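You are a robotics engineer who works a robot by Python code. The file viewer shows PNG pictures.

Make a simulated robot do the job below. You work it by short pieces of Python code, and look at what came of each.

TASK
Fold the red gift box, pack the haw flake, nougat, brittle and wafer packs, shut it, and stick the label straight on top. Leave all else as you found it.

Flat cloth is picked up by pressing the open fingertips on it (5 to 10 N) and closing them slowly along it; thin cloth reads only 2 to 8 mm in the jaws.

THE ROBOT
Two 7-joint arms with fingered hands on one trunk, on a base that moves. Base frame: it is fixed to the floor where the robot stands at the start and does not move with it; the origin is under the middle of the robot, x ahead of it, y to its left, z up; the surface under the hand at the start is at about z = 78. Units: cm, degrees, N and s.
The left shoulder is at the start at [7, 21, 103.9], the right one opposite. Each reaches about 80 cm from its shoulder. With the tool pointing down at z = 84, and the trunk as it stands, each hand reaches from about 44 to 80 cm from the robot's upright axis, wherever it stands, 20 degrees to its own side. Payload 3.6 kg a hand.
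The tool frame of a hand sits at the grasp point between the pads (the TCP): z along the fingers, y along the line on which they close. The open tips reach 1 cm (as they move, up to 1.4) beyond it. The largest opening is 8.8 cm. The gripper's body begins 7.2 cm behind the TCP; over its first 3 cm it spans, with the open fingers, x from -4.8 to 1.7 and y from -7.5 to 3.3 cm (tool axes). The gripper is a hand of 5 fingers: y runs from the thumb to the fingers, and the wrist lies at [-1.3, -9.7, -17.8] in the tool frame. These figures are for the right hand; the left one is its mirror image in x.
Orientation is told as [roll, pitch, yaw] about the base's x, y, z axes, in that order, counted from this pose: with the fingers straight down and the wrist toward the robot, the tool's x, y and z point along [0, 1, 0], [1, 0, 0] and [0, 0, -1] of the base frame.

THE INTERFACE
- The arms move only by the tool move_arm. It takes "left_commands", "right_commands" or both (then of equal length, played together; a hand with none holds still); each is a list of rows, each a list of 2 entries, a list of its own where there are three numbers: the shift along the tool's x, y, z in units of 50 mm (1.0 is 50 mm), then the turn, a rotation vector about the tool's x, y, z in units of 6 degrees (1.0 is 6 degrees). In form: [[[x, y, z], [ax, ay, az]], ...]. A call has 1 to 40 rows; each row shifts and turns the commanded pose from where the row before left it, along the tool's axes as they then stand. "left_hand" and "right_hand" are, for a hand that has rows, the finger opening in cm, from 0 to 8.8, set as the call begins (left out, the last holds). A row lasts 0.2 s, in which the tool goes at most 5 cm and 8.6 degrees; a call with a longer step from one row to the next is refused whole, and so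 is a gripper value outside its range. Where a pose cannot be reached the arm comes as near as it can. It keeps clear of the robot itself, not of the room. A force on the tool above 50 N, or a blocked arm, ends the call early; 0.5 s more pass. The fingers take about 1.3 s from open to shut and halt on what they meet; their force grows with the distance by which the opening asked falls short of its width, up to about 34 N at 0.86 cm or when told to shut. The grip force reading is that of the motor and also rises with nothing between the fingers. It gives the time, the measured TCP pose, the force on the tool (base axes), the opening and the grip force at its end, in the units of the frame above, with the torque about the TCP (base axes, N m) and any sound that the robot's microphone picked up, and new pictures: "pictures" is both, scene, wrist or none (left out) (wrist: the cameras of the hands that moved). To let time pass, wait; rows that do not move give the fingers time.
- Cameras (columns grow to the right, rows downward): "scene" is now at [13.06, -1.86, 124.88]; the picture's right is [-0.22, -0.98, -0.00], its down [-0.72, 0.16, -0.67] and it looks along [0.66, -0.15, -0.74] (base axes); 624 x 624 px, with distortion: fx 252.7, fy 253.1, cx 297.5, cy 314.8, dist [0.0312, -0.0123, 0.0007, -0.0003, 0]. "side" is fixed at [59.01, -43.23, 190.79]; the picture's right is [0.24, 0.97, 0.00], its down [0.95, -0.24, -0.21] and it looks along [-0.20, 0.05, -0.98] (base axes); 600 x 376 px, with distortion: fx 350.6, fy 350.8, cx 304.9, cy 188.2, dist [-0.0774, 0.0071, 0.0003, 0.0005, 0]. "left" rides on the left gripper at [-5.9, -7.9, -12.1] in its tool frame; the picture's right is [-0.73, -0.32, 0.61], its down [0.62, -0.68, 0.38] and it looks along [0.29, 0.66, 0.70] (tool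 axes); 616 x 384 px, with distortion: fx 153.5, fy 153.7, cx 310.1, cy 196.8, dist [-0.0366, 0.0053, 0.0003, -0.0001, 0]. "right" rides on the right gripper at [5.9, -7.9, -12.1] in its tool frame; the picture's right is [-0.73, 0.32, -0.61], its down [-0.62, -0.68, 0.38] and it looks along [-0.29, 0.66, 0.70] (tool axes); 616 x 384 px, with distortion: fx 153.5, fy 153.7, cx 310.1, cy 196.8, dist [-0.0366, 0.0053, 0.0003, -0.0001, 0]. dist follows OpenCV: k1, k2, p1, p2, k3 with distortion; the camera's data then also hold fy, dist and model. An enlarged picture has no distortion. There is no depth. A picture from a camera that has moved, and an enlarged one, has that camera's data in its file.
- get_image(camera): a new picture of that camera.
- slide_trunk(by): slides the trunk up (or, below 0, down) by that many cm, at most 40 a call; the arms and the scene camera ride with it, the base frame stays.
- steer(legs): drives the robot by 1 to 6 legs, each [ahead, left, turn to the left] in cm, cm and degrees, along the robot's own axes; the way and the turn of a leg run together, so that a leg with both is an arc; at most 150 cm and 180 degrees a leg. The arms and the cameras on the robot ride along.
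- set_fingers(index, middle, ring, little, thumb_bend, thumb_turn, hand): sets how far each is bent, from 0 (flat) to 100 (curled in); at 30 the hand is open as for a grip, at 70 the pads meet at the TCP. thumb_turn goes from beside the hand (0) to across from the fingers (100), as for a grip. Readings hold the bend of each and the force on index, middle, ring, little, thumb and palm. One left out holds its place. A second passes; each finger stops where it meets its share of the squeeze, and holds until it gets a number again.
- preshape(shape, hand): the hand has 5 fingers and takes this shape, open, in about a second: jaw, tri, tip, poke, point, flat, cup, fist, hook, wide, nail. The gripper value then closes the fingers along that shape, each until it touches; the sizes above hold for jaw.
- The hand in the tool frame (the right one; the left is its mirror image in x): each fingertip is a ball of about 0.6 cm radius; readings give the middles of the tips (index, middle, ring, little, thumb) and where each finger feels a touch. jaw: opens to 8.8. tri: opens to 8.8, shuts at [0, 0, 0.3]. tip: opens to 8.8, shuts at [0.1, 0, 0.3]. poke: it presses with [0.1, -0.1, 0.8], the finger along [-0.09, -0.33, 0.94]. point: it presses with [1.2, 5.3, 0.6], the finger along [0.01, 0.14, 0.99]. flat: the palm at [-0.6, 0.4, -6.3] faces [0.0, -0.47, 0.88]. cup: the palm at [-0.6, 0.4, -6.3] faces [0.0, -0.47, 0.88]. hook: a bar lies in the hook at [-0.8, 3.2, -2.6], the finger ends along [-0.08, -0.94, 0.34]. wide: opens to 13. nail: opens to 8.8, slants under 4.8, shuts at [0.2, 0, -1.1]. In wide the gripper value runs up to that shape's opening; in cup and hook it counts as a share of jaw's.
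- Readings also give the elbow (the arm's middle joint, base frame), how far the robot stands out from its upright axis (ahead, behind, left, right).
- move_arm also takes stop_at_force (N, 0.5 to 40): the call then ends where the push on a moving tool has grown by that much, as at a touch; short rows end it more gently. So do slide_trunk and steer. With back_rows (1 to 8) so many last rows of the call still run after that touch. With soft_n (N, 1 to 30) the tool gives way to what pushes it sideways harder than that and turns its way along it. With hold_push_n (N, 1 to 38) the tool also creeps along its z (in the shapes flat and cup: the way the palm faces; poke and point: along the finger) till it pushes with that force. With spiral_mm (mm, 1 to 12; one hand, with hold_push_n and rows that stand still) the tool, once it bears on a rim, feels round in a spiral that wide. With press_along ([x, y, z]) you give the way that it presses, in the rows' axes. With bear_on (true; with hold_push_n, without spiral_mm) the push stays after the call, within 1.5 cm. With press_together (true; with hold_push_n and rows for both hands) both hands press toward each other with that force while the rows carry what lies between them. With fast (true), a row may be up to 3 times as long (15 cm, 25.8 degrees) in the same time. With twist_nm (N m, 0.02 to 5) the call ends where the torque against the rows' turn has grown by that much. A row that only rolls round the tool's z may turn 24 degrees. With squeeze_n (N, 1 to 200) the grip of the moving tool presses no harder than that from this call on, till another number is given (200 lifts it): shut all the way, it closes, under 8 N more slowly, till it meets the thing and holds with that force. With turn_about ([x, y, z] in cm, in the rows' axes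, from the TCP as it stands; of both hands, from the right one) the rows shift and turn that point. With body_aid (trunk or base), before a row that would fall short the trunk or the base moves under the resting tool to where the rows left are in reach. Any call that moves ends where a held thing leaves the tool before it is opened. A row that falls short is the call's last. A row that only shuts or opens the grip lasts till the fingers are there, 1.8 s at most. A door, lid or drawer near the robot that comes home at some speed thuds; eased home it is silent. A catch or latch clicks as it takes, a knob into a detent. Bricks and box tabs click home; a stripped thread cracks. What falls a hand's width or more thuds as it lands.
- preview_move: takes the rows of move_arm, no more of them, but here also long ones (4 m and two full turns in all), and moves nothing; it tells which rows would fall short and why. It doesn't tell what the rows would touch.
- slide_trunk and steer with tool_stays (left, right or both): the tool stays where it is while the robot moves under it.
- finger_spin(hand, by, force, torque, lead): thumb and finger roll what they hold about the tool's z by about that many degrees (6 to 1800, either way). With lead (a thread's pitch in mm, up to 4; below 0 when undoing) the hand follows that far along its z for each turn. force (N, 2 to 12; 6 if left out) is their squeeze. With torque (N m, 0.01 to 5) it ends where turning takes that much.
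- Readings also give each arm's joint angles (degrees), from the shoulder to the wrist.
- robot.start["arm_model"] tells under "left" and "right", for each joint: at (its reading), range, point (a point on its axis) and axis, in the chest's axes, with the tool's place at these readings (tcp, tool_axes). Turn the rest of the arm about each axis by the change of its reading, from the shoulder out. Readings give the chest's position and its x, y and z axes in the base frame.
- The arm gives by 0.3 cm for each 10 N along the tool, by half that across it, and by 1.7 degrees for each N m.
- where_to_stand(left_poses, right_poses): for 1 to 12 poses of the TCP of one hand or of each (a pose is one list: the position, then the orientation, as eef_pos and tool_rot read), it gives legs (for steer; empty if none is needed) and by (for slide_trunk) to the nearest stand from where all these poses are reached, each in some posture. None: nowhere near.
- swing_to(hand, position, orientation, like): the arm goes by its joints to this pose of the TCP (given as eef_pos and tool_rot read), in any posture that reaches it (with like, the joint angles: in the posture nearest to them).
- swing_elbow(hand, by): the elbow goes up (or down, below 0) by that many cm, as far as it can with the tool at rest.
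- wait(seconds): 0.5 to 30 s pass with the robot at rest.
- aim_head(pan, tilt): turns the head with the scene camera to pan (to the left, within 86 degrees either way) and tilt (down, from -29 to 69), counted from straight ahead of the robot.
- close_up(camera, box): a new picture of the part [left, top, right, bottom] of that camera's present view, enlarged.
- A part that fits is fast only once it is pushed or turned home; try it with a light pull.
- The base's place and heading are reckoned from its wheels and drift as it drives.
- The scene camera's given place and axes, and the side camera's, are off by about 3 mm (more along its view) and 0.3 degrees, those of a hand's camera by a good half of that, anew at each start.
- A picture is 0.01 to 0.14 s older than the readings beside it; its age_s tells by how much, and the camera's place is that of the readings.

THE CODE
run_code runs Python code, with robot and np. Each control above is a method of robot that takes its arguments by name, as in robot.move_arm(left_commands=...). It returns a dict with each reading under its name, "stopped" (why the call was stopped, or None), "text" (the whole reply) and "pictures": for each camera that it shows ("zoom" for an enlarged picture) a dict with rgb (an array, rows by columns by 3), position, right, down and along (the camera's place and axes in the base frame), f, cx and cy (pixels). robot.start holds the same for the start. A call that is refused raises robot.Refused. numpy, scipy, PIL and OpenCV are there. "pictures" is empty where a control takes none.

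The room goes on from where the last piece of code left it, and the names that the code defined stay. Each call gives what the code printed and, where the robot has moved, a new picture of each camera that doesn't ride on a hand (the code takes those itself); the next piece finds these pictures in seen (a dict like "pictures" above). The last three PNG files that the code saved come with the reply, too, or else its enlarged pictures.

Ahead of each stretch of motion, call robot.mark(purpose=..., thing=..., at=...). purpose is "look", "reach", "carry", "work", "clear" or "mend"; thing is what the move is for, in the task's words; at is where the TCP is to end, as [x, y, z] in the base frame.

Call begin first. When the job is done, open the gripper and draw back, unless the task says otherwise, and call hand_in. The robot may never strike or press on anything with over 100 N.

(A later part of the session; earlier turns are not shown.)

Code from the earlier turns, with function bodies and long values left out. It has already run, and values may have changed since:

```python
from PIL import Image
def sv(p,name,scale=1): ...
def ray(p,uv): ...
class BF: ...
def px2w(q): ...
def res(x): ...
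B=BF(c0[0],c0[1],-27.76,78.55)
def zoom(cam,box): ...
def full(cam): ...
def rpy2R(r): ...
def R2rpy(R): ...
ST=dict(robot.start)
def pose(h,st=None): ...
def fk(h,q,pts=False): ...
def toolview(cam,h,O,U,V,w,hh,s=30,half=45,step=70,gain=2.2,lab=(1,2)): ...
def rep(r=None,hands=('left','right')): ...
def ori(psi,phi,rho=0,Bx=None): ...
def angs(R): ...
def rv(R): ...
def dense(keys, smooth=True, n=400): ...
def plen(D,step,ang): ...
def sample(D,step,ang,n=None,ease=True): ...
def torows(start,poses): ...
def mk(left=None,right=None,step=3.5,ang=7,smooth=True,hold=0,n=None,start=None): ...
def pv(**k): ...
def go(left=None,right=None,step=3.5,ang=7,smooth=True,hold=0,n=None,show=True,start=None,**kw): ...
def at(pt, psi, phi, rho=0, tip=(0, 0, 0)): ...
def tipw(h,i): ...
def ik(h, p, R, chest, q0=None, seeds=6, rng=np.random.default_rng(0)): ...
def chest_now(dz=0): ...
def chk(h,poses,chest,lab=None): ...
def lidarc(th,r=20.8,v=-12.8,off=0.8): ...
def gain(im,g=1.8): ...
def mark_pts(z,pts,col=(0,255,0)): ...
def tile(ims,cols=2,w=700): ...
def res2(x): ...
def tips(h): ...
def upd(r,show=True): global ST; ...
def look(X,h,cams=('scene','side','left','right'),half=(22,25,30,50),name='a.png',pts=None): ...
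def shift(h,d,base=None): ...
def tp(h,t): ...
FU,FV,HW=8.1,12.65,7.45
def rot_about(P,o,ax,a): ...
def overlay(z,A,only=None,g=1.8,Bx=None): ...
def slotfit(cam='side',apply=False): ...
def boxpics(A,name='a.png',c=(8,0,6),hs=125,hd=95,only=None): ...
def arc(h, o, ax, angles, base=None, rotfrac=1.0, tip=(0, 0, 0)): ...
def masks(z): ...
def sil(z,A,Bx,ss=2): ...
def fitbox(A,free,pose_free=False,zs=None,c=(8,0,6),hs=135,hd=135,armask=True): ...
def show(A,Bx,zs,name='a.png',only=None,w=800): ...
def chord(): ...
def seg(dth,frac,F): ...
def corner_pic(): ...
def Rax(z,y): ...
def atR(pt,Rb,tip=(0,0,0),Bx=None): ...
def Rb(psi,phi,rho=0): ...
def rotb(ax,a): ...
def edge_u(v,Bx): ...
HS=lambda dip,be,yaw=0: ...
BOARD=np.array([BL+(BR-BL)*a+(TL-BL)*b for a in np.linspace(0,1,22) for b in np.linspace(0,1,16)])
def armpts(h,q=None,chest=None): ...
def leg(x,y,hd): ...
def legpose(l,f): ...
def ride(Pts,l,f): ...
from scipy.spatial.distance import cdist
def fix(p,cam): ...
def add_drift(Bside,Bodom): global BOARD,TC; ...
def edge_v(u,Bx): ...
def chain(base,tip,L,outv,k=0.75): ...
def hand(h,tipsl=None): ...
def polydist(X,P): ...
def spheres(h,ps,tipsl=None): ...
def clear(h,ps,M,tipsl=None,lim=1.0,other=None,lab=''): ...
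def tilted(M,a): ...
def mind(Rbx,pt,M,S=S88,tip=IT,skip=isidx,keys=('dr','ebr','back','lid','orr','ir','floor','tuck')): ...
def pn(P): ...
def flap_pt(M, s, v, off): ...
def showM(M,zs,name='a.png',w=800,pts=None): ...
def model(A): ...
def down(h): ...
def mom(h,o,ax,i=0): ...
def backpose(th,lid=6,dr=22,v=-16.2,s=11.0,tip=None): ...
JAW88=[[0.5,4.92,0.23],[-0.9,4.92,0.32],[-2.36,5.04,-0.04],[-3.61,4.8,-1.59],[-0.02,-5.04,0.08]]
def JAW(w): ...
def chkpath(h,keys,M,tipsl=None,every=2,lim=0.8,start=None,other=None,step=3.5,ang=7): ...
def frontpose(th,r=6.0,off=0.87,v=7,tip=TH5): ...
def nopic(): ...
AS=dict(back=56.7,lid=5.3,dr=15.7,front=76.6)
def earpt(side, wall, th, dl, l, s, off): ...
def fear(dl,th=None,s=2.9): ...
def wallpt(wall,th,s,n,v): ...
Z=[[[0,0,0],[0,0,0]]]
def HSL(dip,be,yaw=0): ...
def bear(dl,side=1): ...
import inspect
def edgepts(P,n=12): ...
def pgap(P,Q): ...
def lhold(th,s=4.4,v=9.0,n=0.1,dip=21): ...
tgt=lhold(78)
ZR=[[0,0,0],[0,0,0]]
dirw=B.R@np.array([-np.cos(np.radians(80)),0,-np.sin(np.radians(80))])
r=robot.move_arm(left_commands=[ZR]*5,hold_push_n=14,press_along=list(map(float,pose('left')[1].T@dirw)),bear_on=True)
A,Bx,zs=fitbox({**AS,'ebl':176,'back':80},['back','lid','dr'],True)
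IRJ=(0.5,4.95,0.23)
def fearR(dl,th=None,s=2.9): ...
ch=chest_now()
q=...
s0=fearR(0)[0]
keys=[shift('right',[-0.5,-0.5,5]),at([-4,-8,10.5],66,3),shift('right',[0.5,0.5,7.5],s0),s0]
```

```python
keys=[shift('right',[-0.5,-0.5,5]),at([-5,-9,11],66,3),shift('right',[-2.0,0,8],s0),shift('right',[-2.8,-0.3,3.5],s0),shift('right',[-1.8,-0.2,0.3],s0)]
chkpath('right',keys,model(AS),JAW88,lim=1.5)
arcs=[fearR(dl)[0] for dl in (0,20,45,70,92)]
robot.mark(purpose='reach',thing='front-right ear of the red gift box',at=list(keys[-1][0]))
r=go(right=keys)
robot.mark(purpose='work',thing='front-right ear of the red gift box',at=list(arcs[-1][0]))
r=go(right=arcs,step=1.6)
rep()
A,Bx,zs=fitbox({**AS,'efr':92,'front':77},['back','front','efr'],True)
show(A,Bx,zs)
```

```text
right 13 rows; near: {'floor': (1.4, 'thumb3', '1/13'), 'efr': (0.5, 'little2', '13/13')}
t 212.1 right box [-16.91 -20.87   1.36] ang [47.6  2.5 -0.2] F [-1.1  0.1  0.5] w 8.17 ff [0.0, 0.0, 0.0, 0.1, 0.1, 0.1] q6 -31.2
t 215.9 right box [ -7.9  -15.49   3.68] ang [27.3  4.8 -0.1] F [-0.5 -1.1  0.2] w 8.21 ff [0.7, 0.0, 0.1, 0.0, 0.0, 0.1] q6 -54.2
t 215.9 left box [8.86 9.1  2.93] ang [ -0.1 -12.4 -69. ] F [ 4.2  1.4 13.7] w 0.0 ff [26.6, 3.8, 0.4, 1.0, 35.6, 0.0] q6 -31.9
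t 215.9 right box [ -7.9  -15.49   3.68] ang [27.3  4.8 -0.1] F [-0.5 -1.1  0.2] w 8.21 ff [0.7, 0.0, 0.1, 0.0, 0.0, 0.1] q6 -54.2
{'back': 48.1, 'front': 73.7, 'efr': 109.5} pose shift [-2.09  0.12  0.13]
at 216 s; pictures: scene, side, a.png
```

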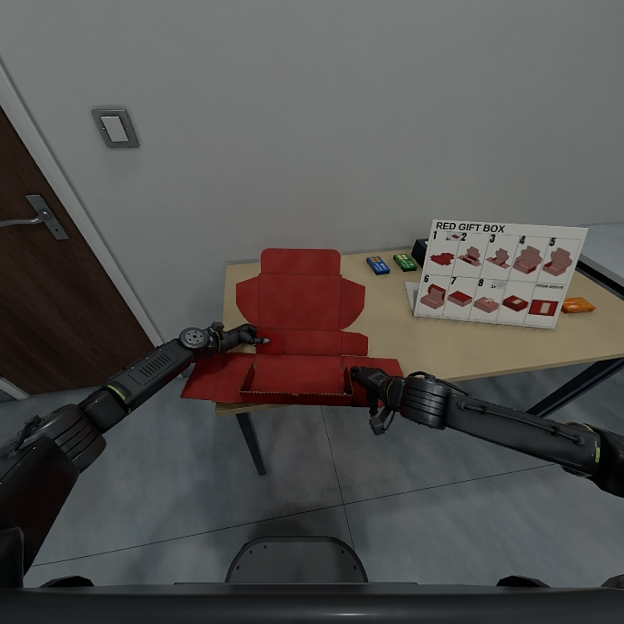

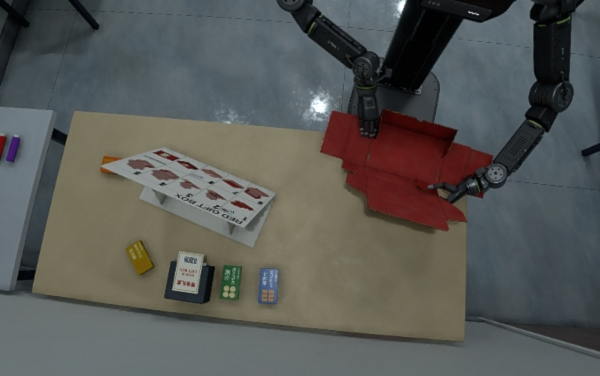

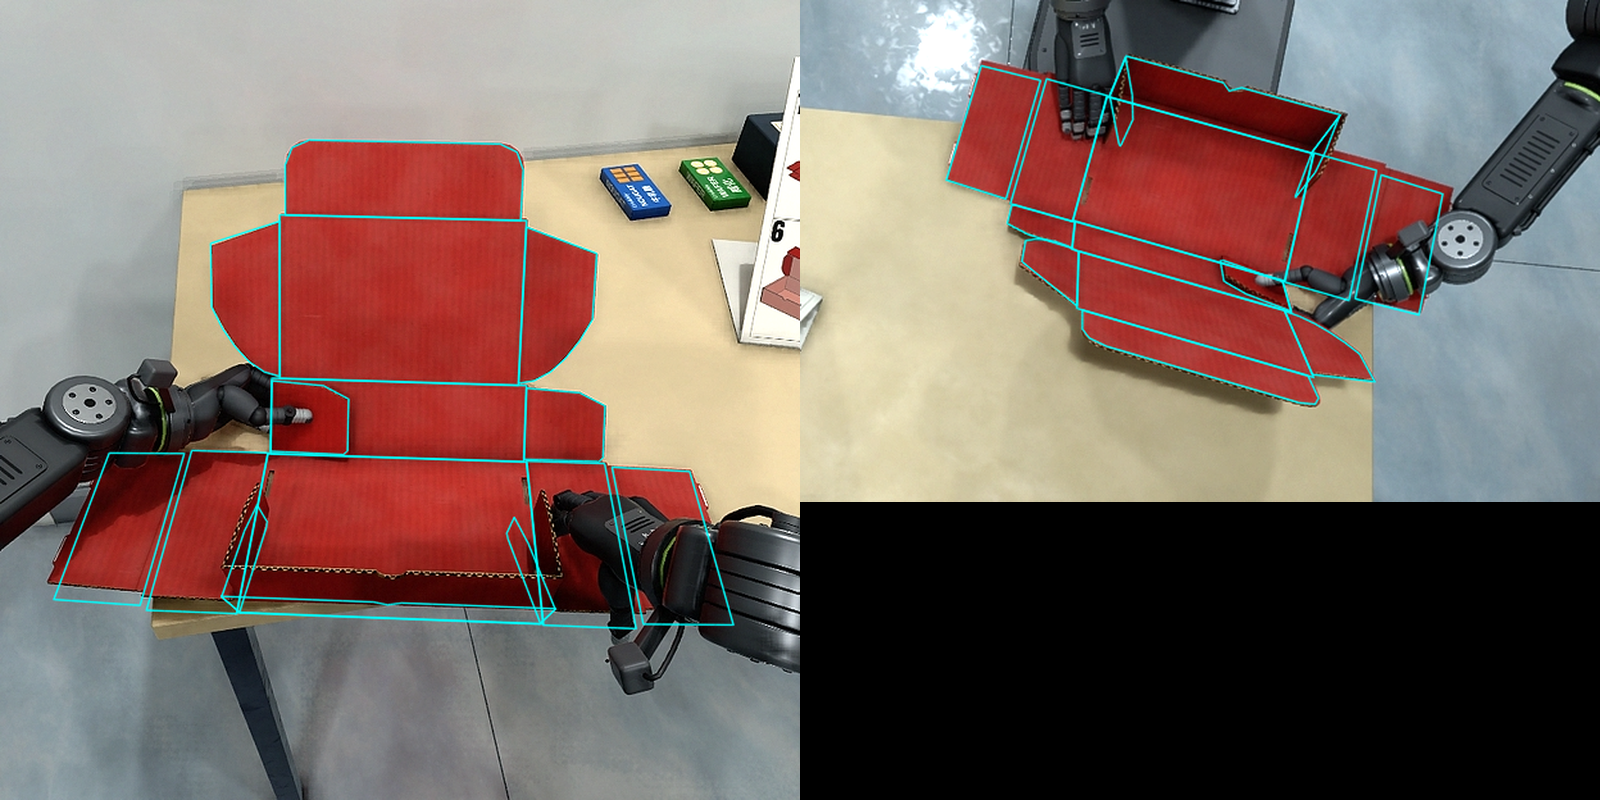

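```python
print(ST['left_fingertips'],ST['left_touch'],ST['left_bend'],ST['left_torque'])
o=B.w([-2,0.1,0]); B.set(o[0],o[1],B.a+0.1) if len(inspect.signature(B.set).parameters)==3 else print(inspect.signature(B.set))
A,Bx,zs=fitbox({**AS,'efr':80,'front':76,'back':55,'tilt':8},['back','front','efr','tilt'],True)
show(A,Bx,zs)
```

```text
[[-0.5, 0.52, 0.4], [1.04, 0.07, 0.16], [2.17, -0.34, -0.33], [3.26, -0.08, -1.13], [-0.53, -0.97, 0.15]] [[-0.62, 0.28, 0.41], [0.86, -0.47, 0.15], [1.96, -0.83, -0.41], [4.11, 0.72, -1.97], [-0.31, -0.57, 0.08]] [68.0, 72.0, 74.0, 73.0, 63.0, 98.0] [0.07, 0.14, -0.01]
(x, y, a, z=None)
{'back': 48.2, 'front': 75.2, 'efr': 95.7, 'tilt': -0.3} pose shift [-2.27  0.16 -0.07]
at 216 s; pictures: a.png
```

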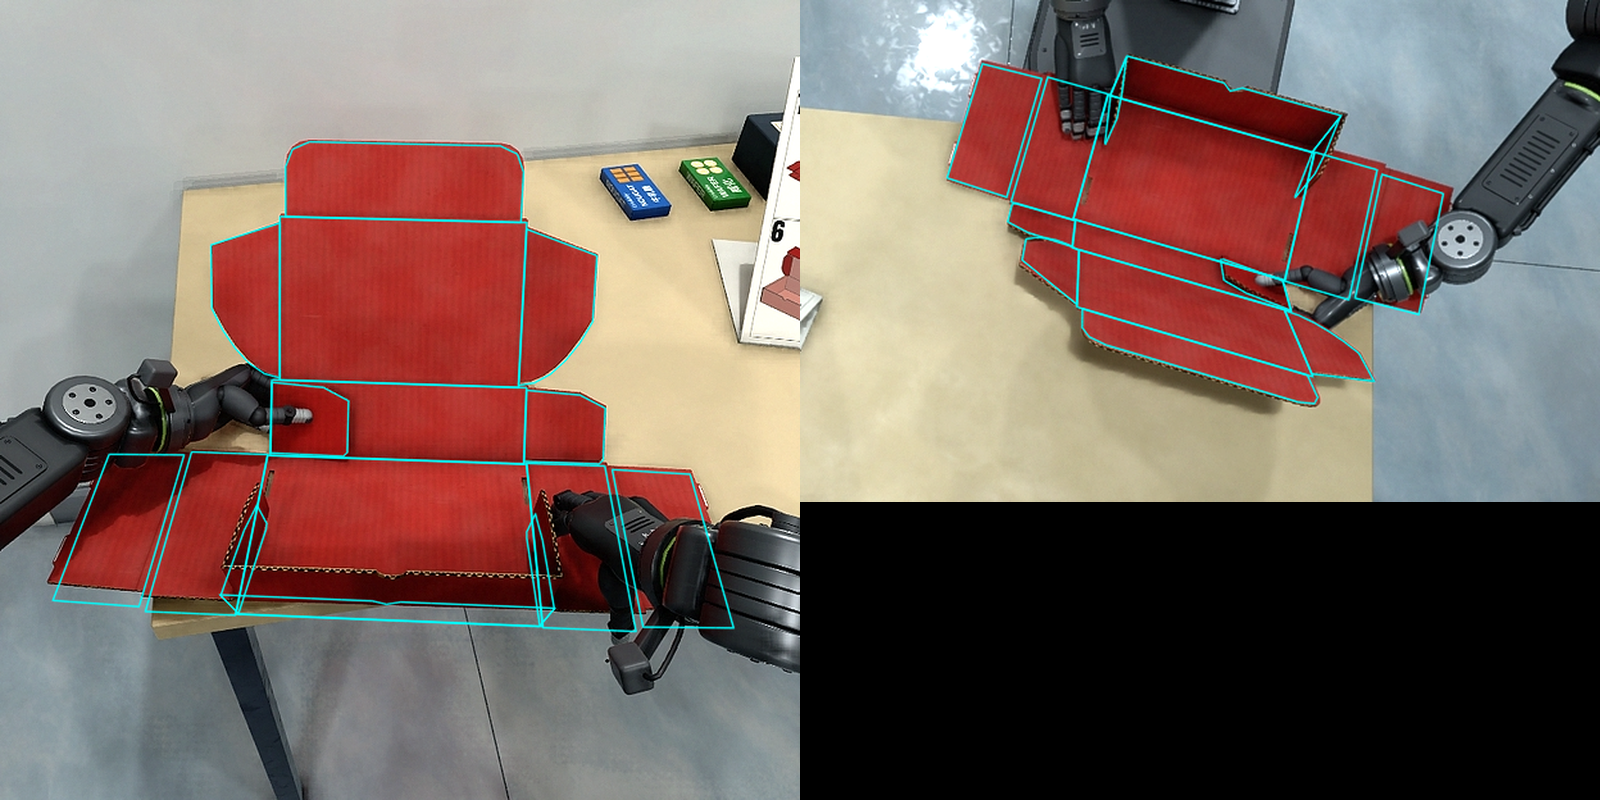

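```python
B.set(Bx.x,Bx.y,Bx.a)
tipc=(-0.45,-0.15,0.25)
print(tp('left',tipc))
c=tp('left',tipc); a0=np.degrees(np.arctan2(c[2]+0.1,c[0]-FU)); print(a0,np.hypot(c[2]+0.1,c[0]-FU))
da=81-48
ks=arc('left',[FU,0,-0.1],[0,-1,0],[da/3,2*da/3,da],rotfrac=18.5/da,tip=tipc)
ks=[(p+np.array([0,0,0.25]),R) for p,R in ks]
print(B.b(ks[-1][0]),angs(ks[-1][1]))
clear('left',ks[-1],model({**AS,'back':81}),None,lab='hold')
print(ik('left',*ks[-1],chest_now(),ST['left_joint angles']))
robot.mark(purpose='mend',thing='back wall of the red gift box',at=list(ks[-1][0]))
r=go(left=ks,step=0.7,ang=4,hold=2)
rep()
print(ST['left_fingertips'],ST['left_bend'],ST['left_torque'])
A,Bx,zs=fitbox({**AS,'efr':80,'front':76,'back':80},['back','front','efr'],True)
show(A,Bx,zs)
```

```text
[11.04  8.55  3.29]
49.03661159476236 4.482705396315339
[8.91 8.95 4.28] [ -0.06   6.1  -68.98]
hold ring3-back -0.5, ring3-ebl -0.4, middle3-back -0.4, index3-back -0.3, thumb3-ebl -0.2, middle3-ebl -0.1, ring2-back -0.1, little3-back -0.1, index2-back -0.1
(array([ 23.73,  25.19, -28.71,  72.15, 108.23, -36.01,  -9.45]), np.float64(0.0018090768073116643), np.float64(44.99288660913929))
t 218.1 left box [8.69 8.96 4.19] ang [ -0.3   6.2 -68.9] F [2.2 0.6 5.5] w 0.0 ff [25.0, 6.6, 4.2, 0.0, 34.7, 0.1] q6 -28.4
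t 218.1 left box [8.69 8.96 4.19] ang [ -0.3   6.2 -68.9] F [2.2 0.6 5.5] w 0.0 ff [25.0, 6.6, 4.2, 0.0, 34.7, 0.1] q6 -28.4
t 218.1 right box [ -5.65 -15.67   3.67] ang [27.3  4.8 -0.1] F [-0.1  0.3  0.5] w 8.02 ff [0.0, 0.0, 0.0, 0.0, 0.1, 0.0] q6 -54.2
[[-0.5, 0.52, 0.4], [1.1, 0.05, 0.18], [2.17, -0.2, -0.21], [3.52, -0.13, -1.09], [-0.33, -0.97, 0.05]] [69.0, 72.0, 73.0, 73.0, 63.0, 100.0] [-0.04, -0.01, -0.01]
{'back': 73.9, 'front': 72.6, 'efr': 88.9} pose shift [-0.81  0.14 -1.75]
at 218 s; pictures: scene, side, a.png
```

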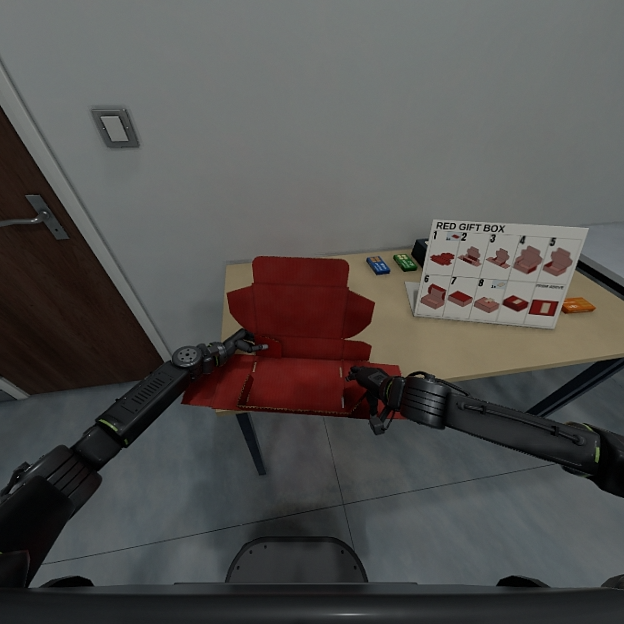

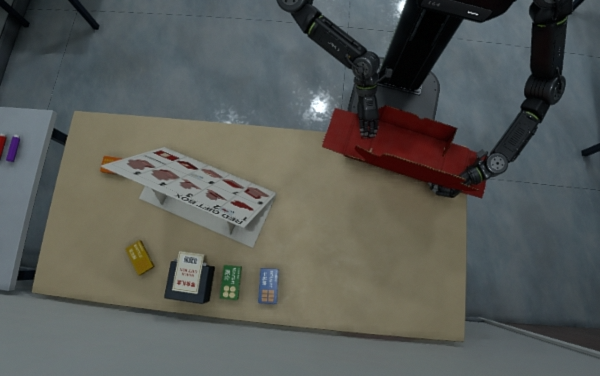

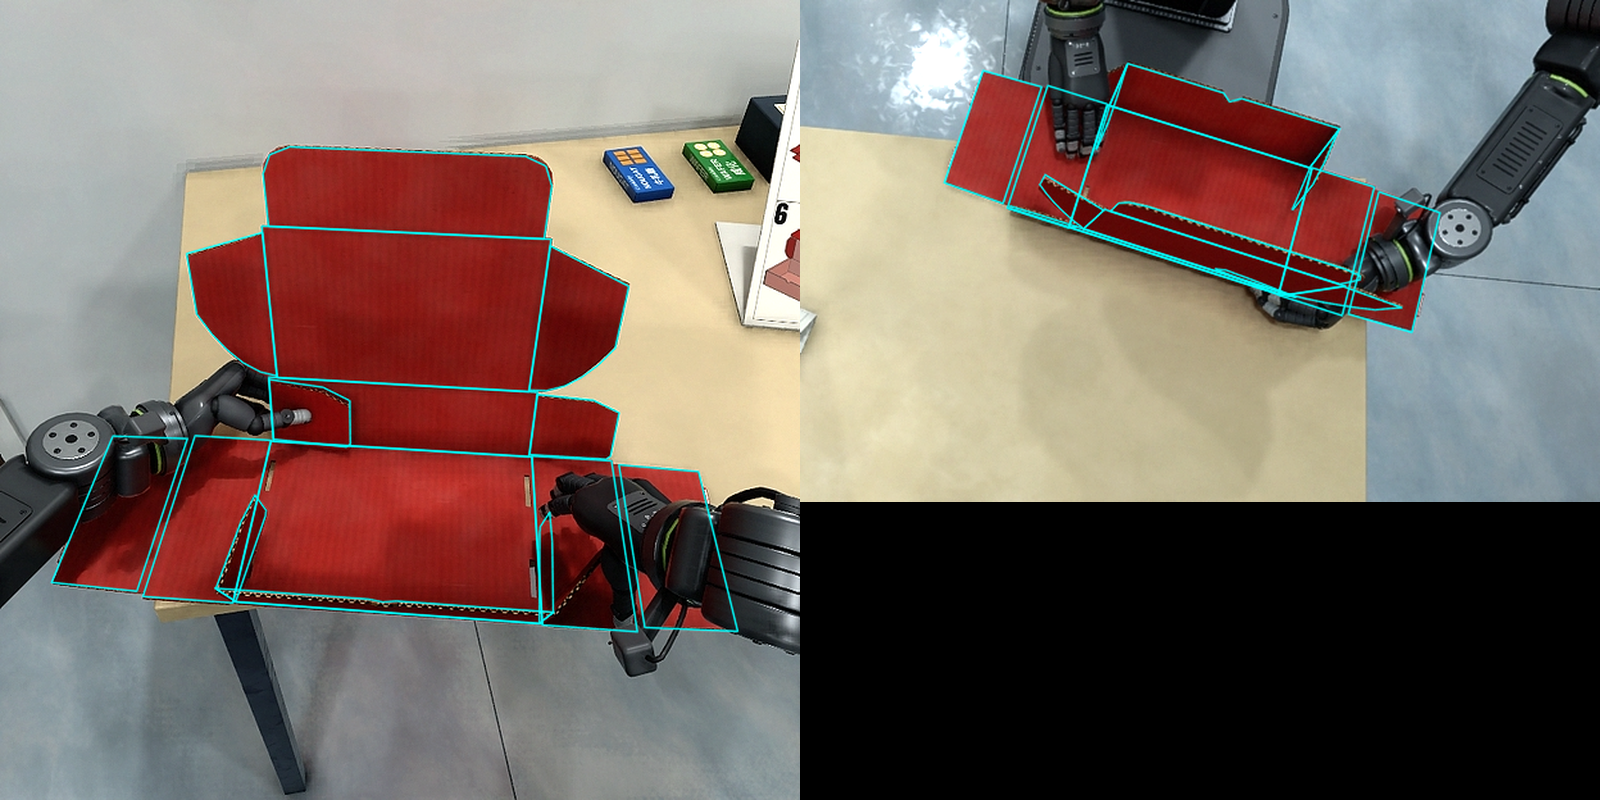

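```python
B.set(Bx.x,Bx.y,Bx.a)
c=tp('left',tipc); print(c)
ks=arc('left',[FU,0,-0.1],[0,-1,0],[4,7.5],rotfrac=1.25,tip=tipc)
clear('left',ks[-1],model({**AS,'back':82}),None,lab='hold',lim=2)
print(B.b(ks[-1][0]),angs(ks[-1][1]))
robot.mark(purpose='mend',thing='back wall of the red gift box',at=list(ks[-1][0]))
r=go(left=ks,step=0.7,ang=3.5,hold=2)
print(ST['left_fingertips'],ST['left_bend'],ST['left_torque'],np.array(ST['left_mean force'])@B.R)
A,Bx,zs=fitbox({**AS,'efr':50,'front':74,'back':80},['back','front','efr'],True)
show(A,Bx,zs)
```

```text
[9.05 8.7  4.5 ]
hold index3-back -0.5, index2-back -0.4, middle3-back -0.4, ring3-back -0.3, index3-ebl -0.2, index2-ebl -0.2, middle3-ebl -0.2, index1-back -0.2, middle2-back -0.2
[8.67 9.1  4.31] [  1.54  15.57 -69.15]
t 219.8 left box [8.71 9.   4.16] ang [  1.6  15.2 -69.3] F [-0.2  1.6  5.7] w 0.0 ff [25.2, 5.6, 2.7, 0.0, 34.3, 0.1] q6 -32.1
[[-0.5, 0.52, 0.4], [1.1, 0.05, 0.18], [2.18, -0.19, -0.35], [3.52, -0.13, -1.09], [-0.37, -0.97, 0.06]] [68.0, 72.0, 73.0, 73.0, 63.0, 100.0] [-0.01, 0.1, -0.05] [-0.33  1.64  5.87]
{'back': 81.1, 'front': 72.9, 'efr': 53.3} pose shift [-0.12 -0.04  0.13]
at 220 s; pictures: scene, side, a.png
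```

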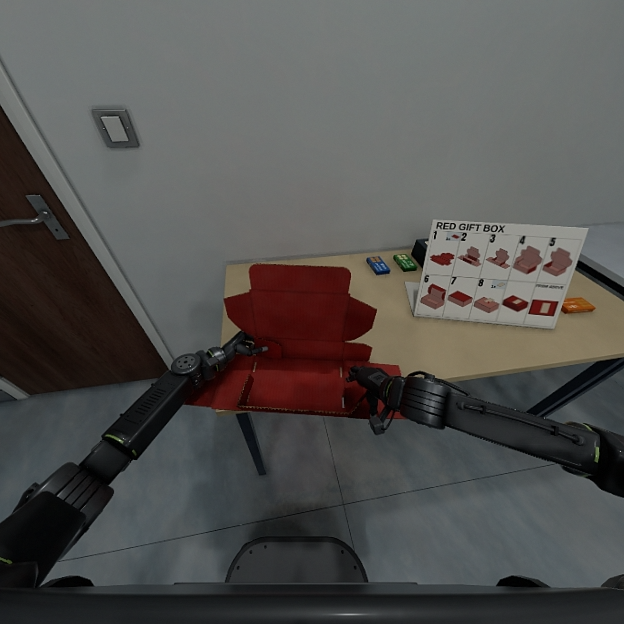

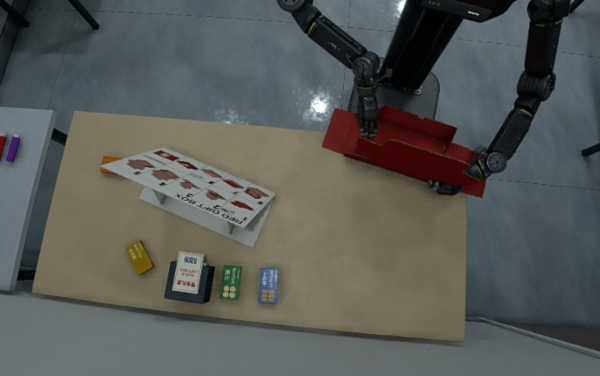

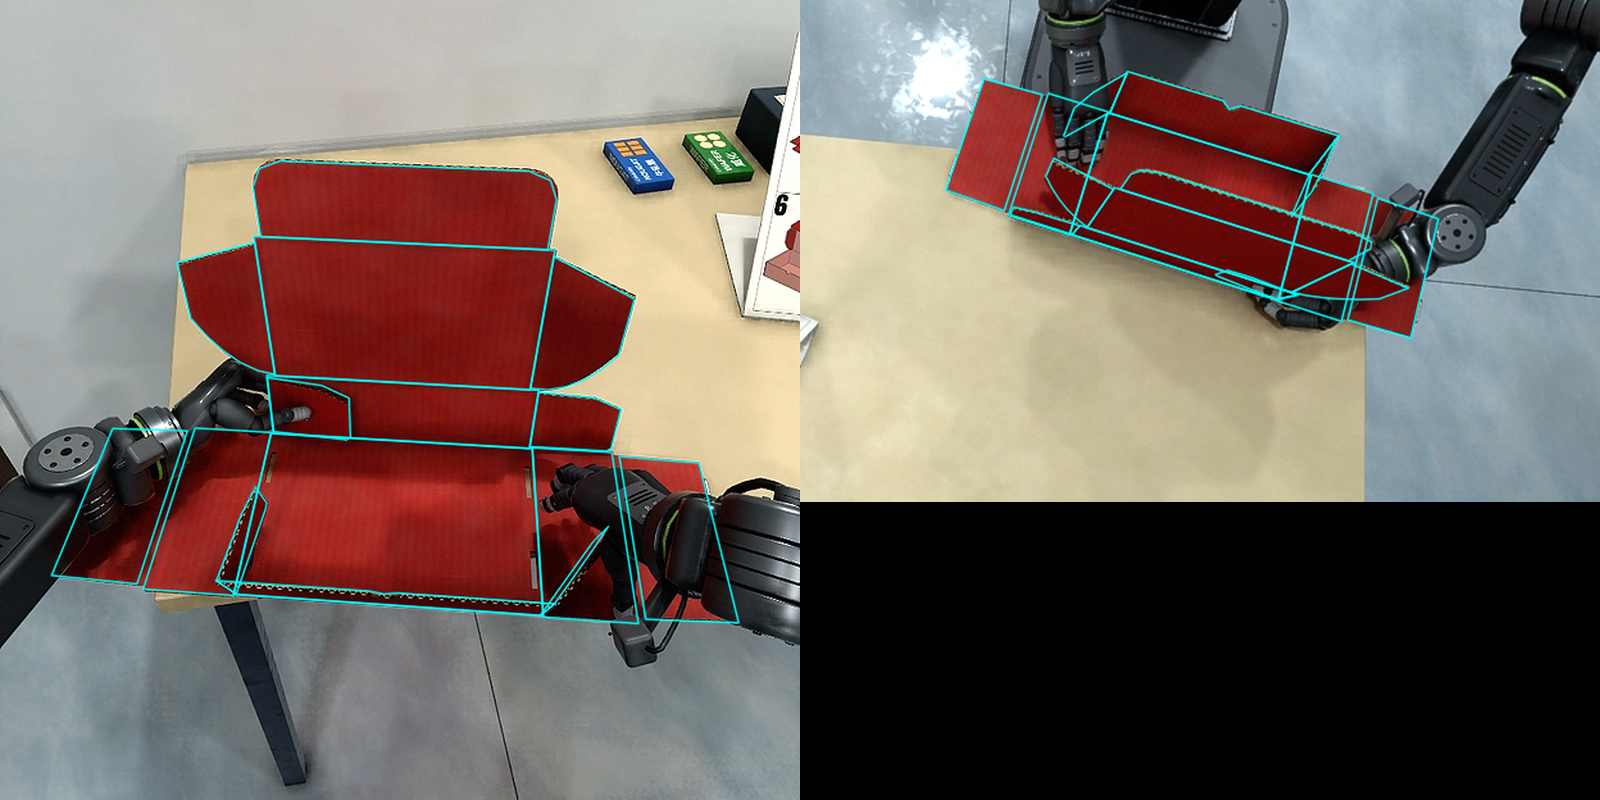

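```python
B.set(Bx.x,Bx.y,Bx.a); AS.update(back=81,efr=53,front=73.5)
robot.mark(purpose='work',thing='back wall of the red gift box (hold it)',at=list(pose('left')[0]))
r=go(left=[shift('left',[-0.03,0,-0.3])],n=2,hold=3)
print(np.array(ST['left_mean force'])@B.R)
print([B.b(tipw('right',i)).round(1) for i in range(5)], ST['right_fingertips'])
TR=tuple(ST['right_fingertips'][4])
def fthumb(dl,s=2.5):
    th=np.interp(dl,[50,70,100,160],[76,77,73,66]); l=np.interp(dl,[50,90,160],[5.4,5.2,5.0])
    return at(earpt(-1,-1,th,dl,l,s,0.8),np.interp(dl,[50,90,160],[34,42,35]),np.interp(dl,[50,90,160],[6,8,12]),0,TR),th
q=ST['right_joint angles']; ch=chest_now()
for dl in (50,70,90,110,130,150,160):
    ps,th=fthumb(dl); q,e,m=ik('right',*ps,ch,q)
    clear('right',ps,model({**AS,'front':th,'efr':dl}),None,lab='%d %s e%.2f m%.0f'%(dl,B.b(ps[0]).round(1),e,m),lim=1.5)
nopic()
```

```text
t 220.8 left box [8.82 9.03 4.13] ang [  1.4  15.5 -69.3] F [-0.8  0.5  9.9] w 0.0 ff [24.8, 5.8, 2.8, 0.1, 34.0, 0.0] q6 -32.4
[0.4  1.1  9.65]
[array([ -0.2, -13.1,   3.9]), array([  0.5, -14.3,   3.8]), array([  1.1, -15.6,   4.1]), array([  1.5, -16.8,   5.7]), array([ -8.6, -18.3,   3.2])] [[0.5, 4.95, 0.21], [-0.9, 4.97, 0.25], [-2.32, 4.92, 0.0], [-3.63, 4.82, -1.58], [0.0, -4.97, 0.07]]
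50 [ -1.1 -13.7   3.8] e0.00 m24 thumb2-efr -1.0, thumb3-efr -0.5, thumb1-efr -0.4
70 [ -0.2 -11.9   4.1] e0.00 m26 thumb2-efr -1.0, thumb1-efr -0.6, thumb3-efr -0.3
90 [-0.1 -9.9  4.5] e0.00 m28 thumb2-efr -0.6, thumb1-efr -0.5, thumb3-efr -0.2
110 [-0.3 -8.2  4.7] e0.00 m27 thumb3-efr -0.1, thumb2-efr -0.0, thumb1-efr 0.0
130 [-1.  -6.7  4.7] e0.00 m25 thumb3-efr -0.1, thumb2-efr 0.2, thumb1-efr 0.7
150 [-2.2 -5.6  4.5] e0.00 m23 thumb3-efr -0.1, thumb2-efr 0.4, thumb1-efr 1.3
160 [-2.9 -5.2  4.3] e0.00 m22 thumb3-efr -0.1, thumb2-efr 0.4, thumb1-efr 1.5
at 221 s; pictures: scene, side, a.png
```

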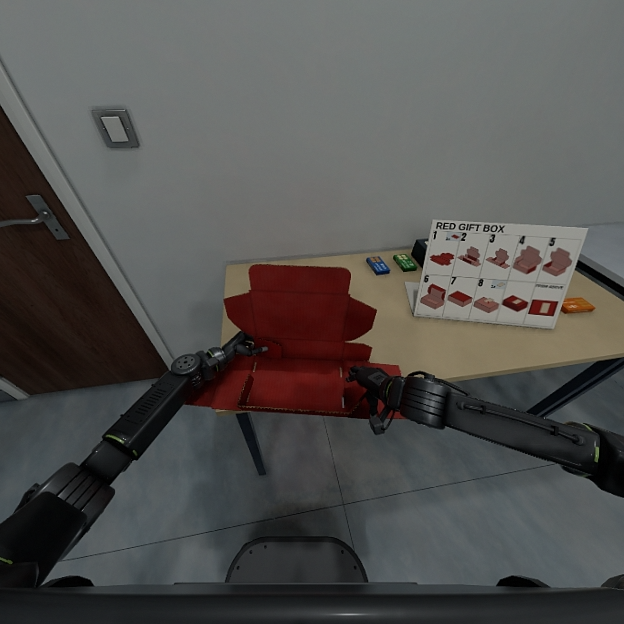

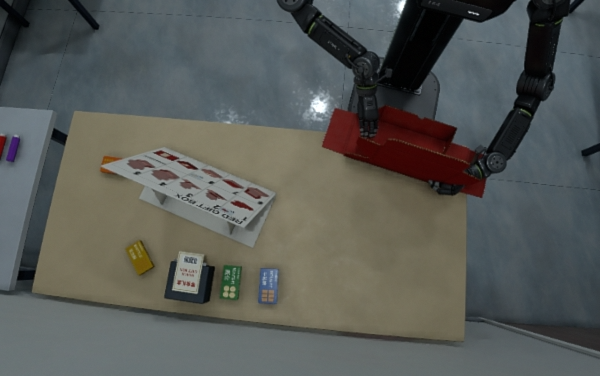

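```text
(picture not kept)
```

```python
r=go(left=[shift('left',[-0.05,0,-0.45])],n=2,hold=2)
print(np.array(ST['left_mean force'])@B.R)
def fthumb(dl,s=2.5):
    th=np.interp(dl,[50,70,100,160],[76,77,73,65]); l=np.interp(dl,[50,90,160],[5.2,5.2,5.0])
    return at(earpt(-1,-1,th,dl,l,s,0.8),np.interp(dl,[50,90,160],[34,42,35]),np.interp(dl,[50,90,160],[12,13,12]),0,TR),th
ks=[fthumb(dl)[0] for dl in (45,70,90,110,130,145)]
robot.mark(purpose='work',thing='front-right ear of the red gift box',at=list(ks[-1][0]))
if ST['left_contact_force'][2]>12 and abs((np.array(ST['left_contact_force'])@B.R)[0])<4:
    r=go(right=ks,step=1.6); rep()
    A,Bx,zs=fitbox({**AS,'efr':145,'front':68},['back','front','efr'],True)
    show(A,Bx,zs)
```

```text
t 221.9 left box [8.87 9.15 3.73] ang [  1.5  15.5 -69.4] F [ 2.8  1.7 14. ] w 0.11 ff [21.9, 7.0, 0.0, 0.1, 28.9, 0.0] q6 -33.3
[ 1.65  1.26 16.94]
t 224.4 right box [-1.76 -5.84  4.59] ang [36.3 12.5  0.1] F [-0.8 -0.5  0.4] w 8.05 ff [0.0, 0.1, 0.0, 0.0, 0.8, 0.0] q6 -54.3
t 224.4 left box [8.83 9.12 3.75] ang [  1.5  15.5 -69.5] F [ 3.3  1.3 14.8] w 0.03 ff [23.2, 7.3, 1.1, 0.1, 30.9, 0.0] q6 -33.3
t 224.4 right box [-1.76 -5.84  4.59] ang [36.3 12.5  0.1] F [-0.8 -0.5  0.4] w 8.05 ff [0.0, 0.1, 0.0, 0.0, 0.8, 0.0] q6 -54.3
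{'back': 77.7, 'front': 72.3, 'efr': 149.7} pose shift [ 0.03 -0.03  0.17]
at 225 s; pictures: scene, side, a.png
```

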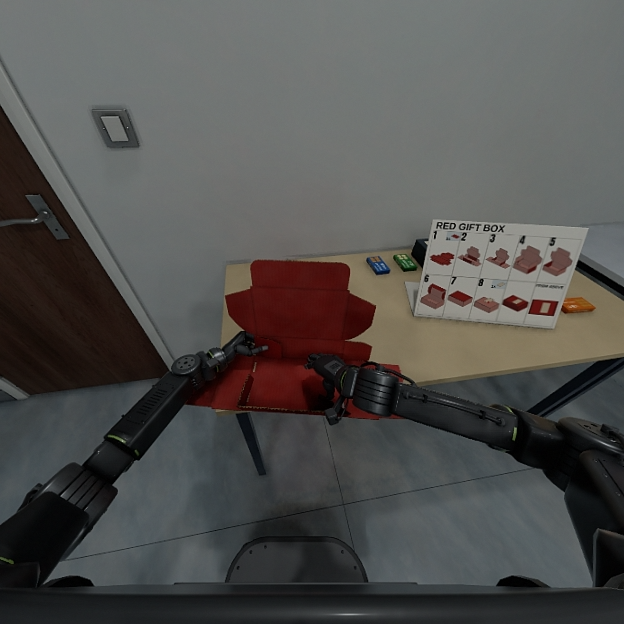

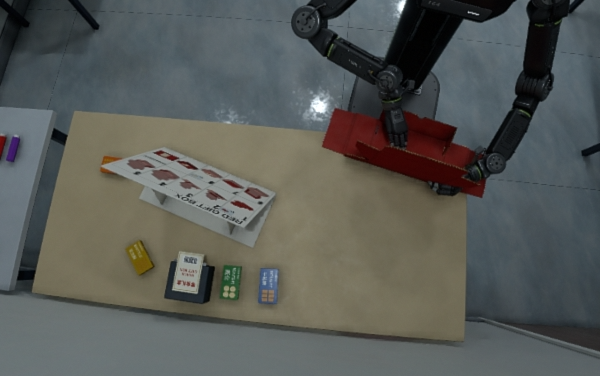

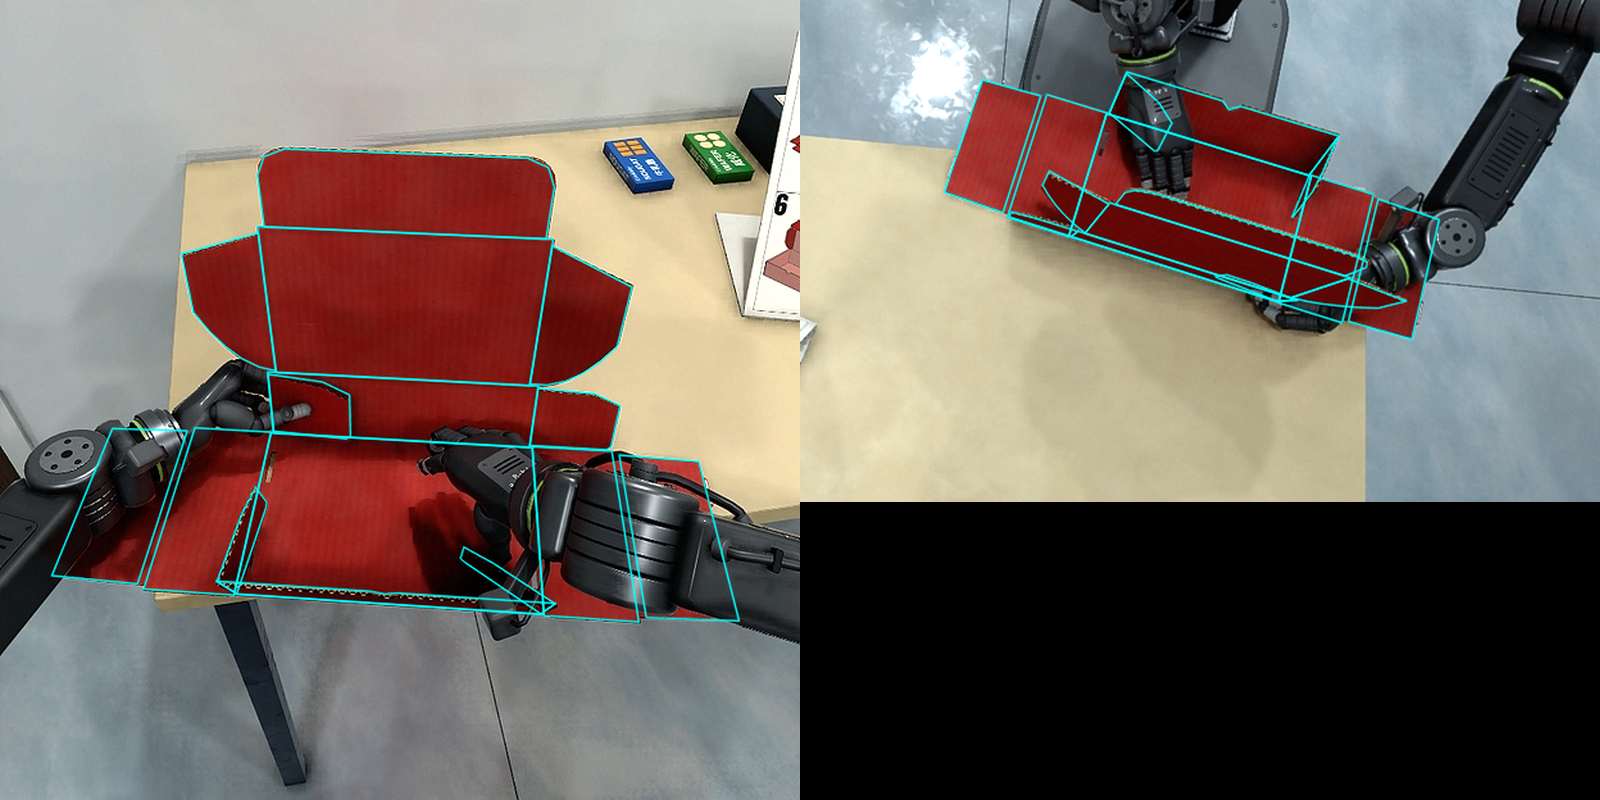

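```python
print(B.b(tipw('right',4)),ST['right_touch'][4], tp('right',ST['right_touch'][4]))
def earang(side,wall,th,c):
    t=np.radians(th); n=np.array([-wall*np.sin(t),0,np.cos(t)]); d=np.array(c)-np.array([wall*FU,side*12.38,-0.1]); 
    return np.degrees(np.arctan2(d@n-0.1,d[1]*side)),np.hypot(d@n,d[1])
for th in (68,70,72): print(th,earang(-1,-1,th,tp('right',ST['right_touch'][4])))
pr=full('right')
Image.fromarray(overlay(pr,{**AS,'back':77.7,'front':70,'efr':150},None,Bx=B)).resize((1232,768)).save('a.png')
sv(pr,'b.png',2)
```

```text
[-5.66 -8.71  3.45] [0.46, -5.61, 0.56] [-6.35 -8.64  2.83]
68 (np.float64(144.9542457302451), np.float64(4.624828190568479))
70 (np.float64(145.71676521210586), np.float64(4.5819185529267665))
72 (np.float64(146.52777395920563), np.float64(4.537965261296771))
at 227 s; pictures: a.png, b.png
```

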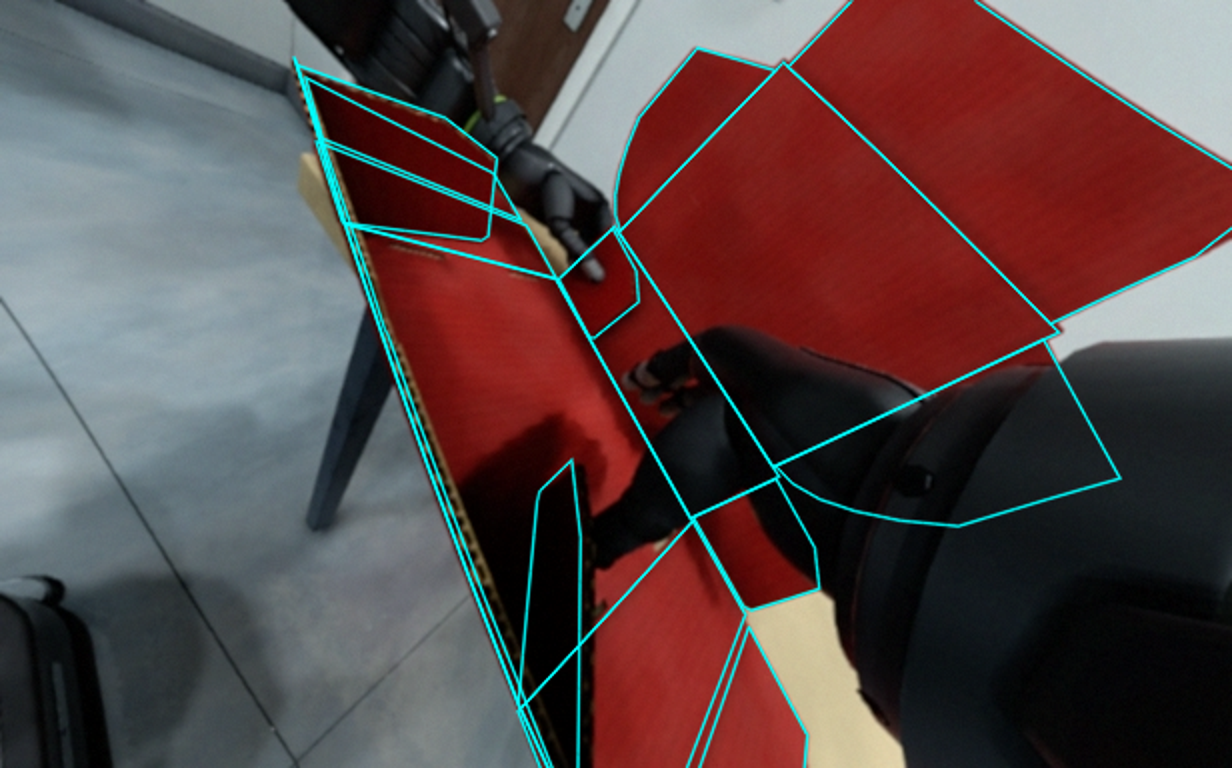

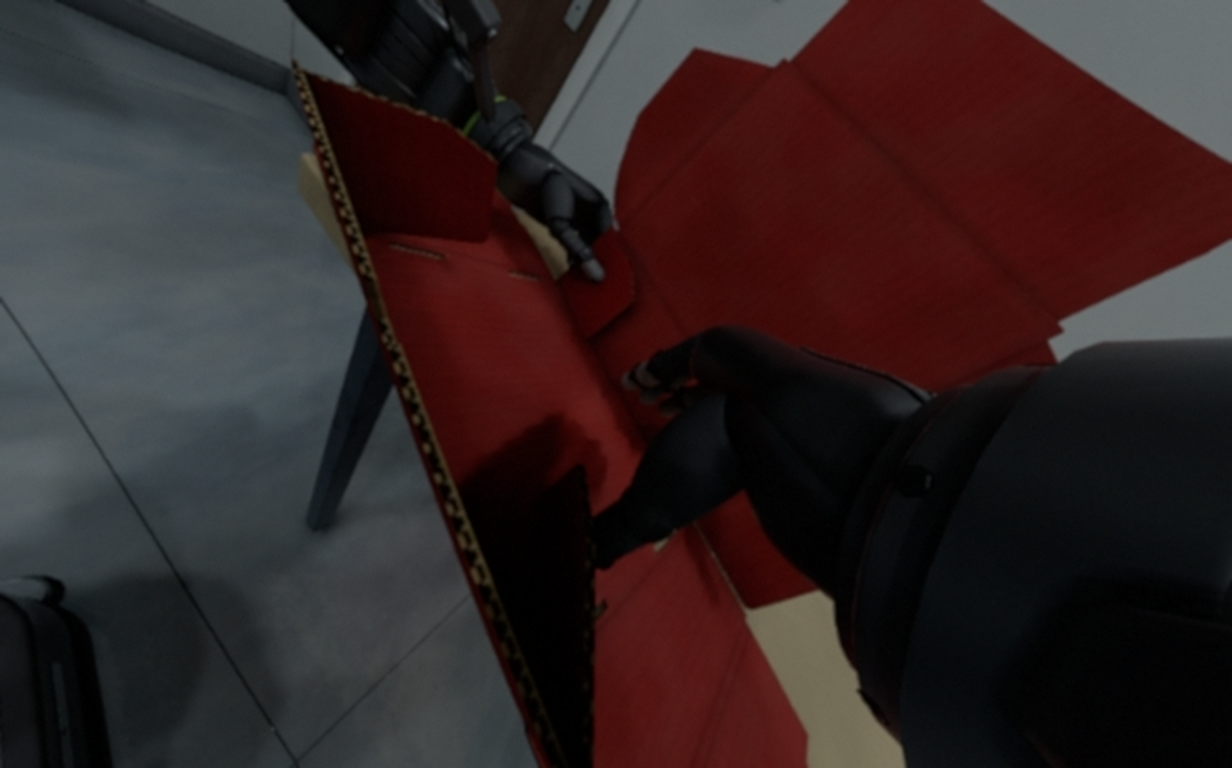

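```python
B.set(Bx.x,Bx.y,Bx.a); AS.update(back=77.7,efr=90,front=73.5)
def bearR(dl,th=78):
    d=max(dl,0); s=np.interp(dl,[0,45,90,160],[4.2,4.2,4.0,4.0]); off=0.65+np.interp(dl,[-20,0,10],[1.4,0.5,0]); l=np.interp(dl,[-20,0,90,160],[6.6,6.1,5.5,4.6])
    return atR(earpt(-1,1,th,d,l,s,off),HS(np.interp(dl,[0,60],[17,21]),np.interp(dl,[0,90,160],[-6,3,4]),np.interp(dl,[0,10,60,130],[19,14,8,6])),TR)
q=ST['right_joint angles']; ch=chest_now()
for dl in (-20,0,20,45,70,90,110,130,150,160):
    ps=bearR(dl); q,e,m=ik('right',*ps,ch,q)
    clear('right',ps,model({**AS,'ebr':max(dl,0)}),None,lab='%d %s e%.2f m%.0f'%(dl,B.b(ps[0]).round(1),e,m),lim=1.2)
    print('    ',q.round(0),cdist(armpts('right',q),BOARD).min().round(1))
```

```text
-20 [ 15.6 -20.7   4.1] e0.00 m63 thumb2-ebr 0.7, thumb3-ebr 0.8, little3-table 1.1
     [ 39.  47. -69.  71.  51.  18.  85.] 20.8
0 [ 14.7 -20.2   4.3] e0.00 m65 thumb2-ebr -0.3, thumb3-ebr -0.3
     [ 37.  48. -67.  75.  54.  16.  81.] 21.7
20 [ 12.4 -19.4   4.7] e0.00 m64 thumb3-ebr -0.2, thumb2-ebr -0.0
     [ 42.  52. -76.  78.  48.  17.  91.] 23.8
45 [ 10.3 -17.9   4.9] e0.00 m60 thumb3-ebr -0.2, thumb2-ebr 0.8
     [ 43.  54. -78.  84.  48.  14.  91.] 26.2
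70 [  8.9 -15.6   4.9] e0.00 m56 thumb3-ebr -0.2
     [ 44.  54. -79.  88.  51.  10.  89.] 28.5
90 [  8.5 -13.7   4.7] e0.00 m55 thumb3-ebr -0.2, little3-table 1.2
     [ 44.  53. -78.  89.  55.   7.  86.] 29.9
110 [  8.8 -11.8   4.6] e0.00 m55 thumb3-ebr -0.2, little3-table 1.0
     [ 44.  50. -77.  89.  58.   5.  82.] 30.7
130 [  9.7 -10.3   4.4] e0.00 m58 thumb3-ebr -0.2, little3-table 0.8, thumb2-ebr 1.0, little2-table 1.1
     [ 46.  47. -79.  86.  58.   4.  83.] 30.9
150 [11.  -9.2  4.1] e0.00 m62 thumb3-ebr -0.2, little3-table 0.5, thumb2-ebr 0.5, little2-table 0.7, thumb1-ebr 0.9, thumb1-back 1.0, thumb1-dr 1.1, ring3-table 1.1
     [ 49.  44. -82.  82.  56.   5.  86.] 30.5
160 [11.7 -8.9  3.9] e0.00 m63 thumb3-ebr -0.2, thumb1-ebr 0.1, thumb1-back 0.1, thumb2-ebr 0.3, little3-table 0.3, thumb2-back 0.4, little2-table 0.6, thumb1-dr 0.7, ring3-table 1.0
     [ 50.  43. -84.  80.  54.   6.  89.] 30.1
at 227 s; pictures: none, as the robot has not moved
```

```python
def bearR(dl,th=78):
    d=max(dl,0); s=np.interp(dl,[0,45,90,160],[4.2,4.2,4.2,4.3]); off=0.72+np.interp(dl,[-20,0,10],[1.4,0.5,0]); l=np.interp(dl,[-20,0,90,160],[6.5,6.1,5.5,4.7])
    return atR(earpt(-1,1,th,d,l,s,off),HS(np.interp(dl,[0,60],[17,21]),np.interp(dl,[0,90,160],[-6,0,0]),np.interp(dl,[0,10,60,130,160],[19,15,10,10,13])),TR)
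for dl in (130,150,160):
    ps=bearR(dl); clear('right',ps,model({**AS,'ebr':max(dl,0)}),None,lab='%d %s'%(dl,B.b(ps[0]).round(1)),lim=1.2)
k1=shift('right',[-0.95,0.38,-0.25])
s0=bearR(-20)
k2=shift('right',[0.8,-0.3,3.5]); k3=at([-0.5,-9,13],30,8,12); k4=at([2,-19,12.5],24,6,45)
k5=shift('right',[-7,-5.5,3],s0); k6=shift('right',[-0.5,-3.8,0.6],s0)
print(angs(s0[1]))
keys=[k2,k3,k4,k5,k6,s0]
chkpath('right',keys,model({**AS,'efr':100}),None,lim=1.8,start=k1)
q=ST['right_joint angles']
for ps in keys:
    q,e,m=ik('right',*ps,ch,q); print(B.b(ps[0]).round(1),q.round(0),round(e,2),round(m),cdist(armpts('right',q),BOARD).min().round(1))
```

```text
130 [  9.6 -10.6   5. ] thumb3-ebr -0.1, thumb2-ebr 1.2
150 [10.9 -9.7  4.7] thumb3-ebr -0.1, thumb2-ebr 0.8, palm-dr 1.0, thumb1-dr 1.1
160 [11.6 -9.4  4.6] thumb3-ebr -0.1, thumb2-ebr 0.6, thumb1-dr 0.8, thumb1-ebr 0.9, thumb1-back 0.9, palm-dr 0.9, thumb2-back 1.2
[-19.   6.  73.]
right 20 rows; near: {'efr': (1.3, 'thumb3', '2/20'), 'dr': (0.6, 'middle2', '9/20'), 'ebr': (0.7, 'thumb2', '20/20'), 'table': (1.1, 'little3', '20/20')}
[-1.  -6.1  8.1] [ 60.  47. -87. 123.  21. -53.  60.] 0.0 21 42.9
[-0.5 -9.  13. ] [ 67.  55. -83. 124.  44. -48.  57.] 0.0 20 41.7
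[  2.  -19.   12.5] [ 30.  62. -41. 102. 109. -40.   0.] 0.0 41 33.5
[  8.7 -26.1   7.1] [  0.  37.  -6.  90. 110. -24.  -0.] 0.0 54 22.9
[ 15.2 -24.4   4.7] [ 15.  22.   1.  71.  98. -36.  -6.] 0.0 45 18.3
[ 15.7 -20.6   4.1] [ 16.  16.   1.  71.  92. -34.  -5.] 0.0 39 20.8
at 227 s; pictures: none, as the robot has not moved
```

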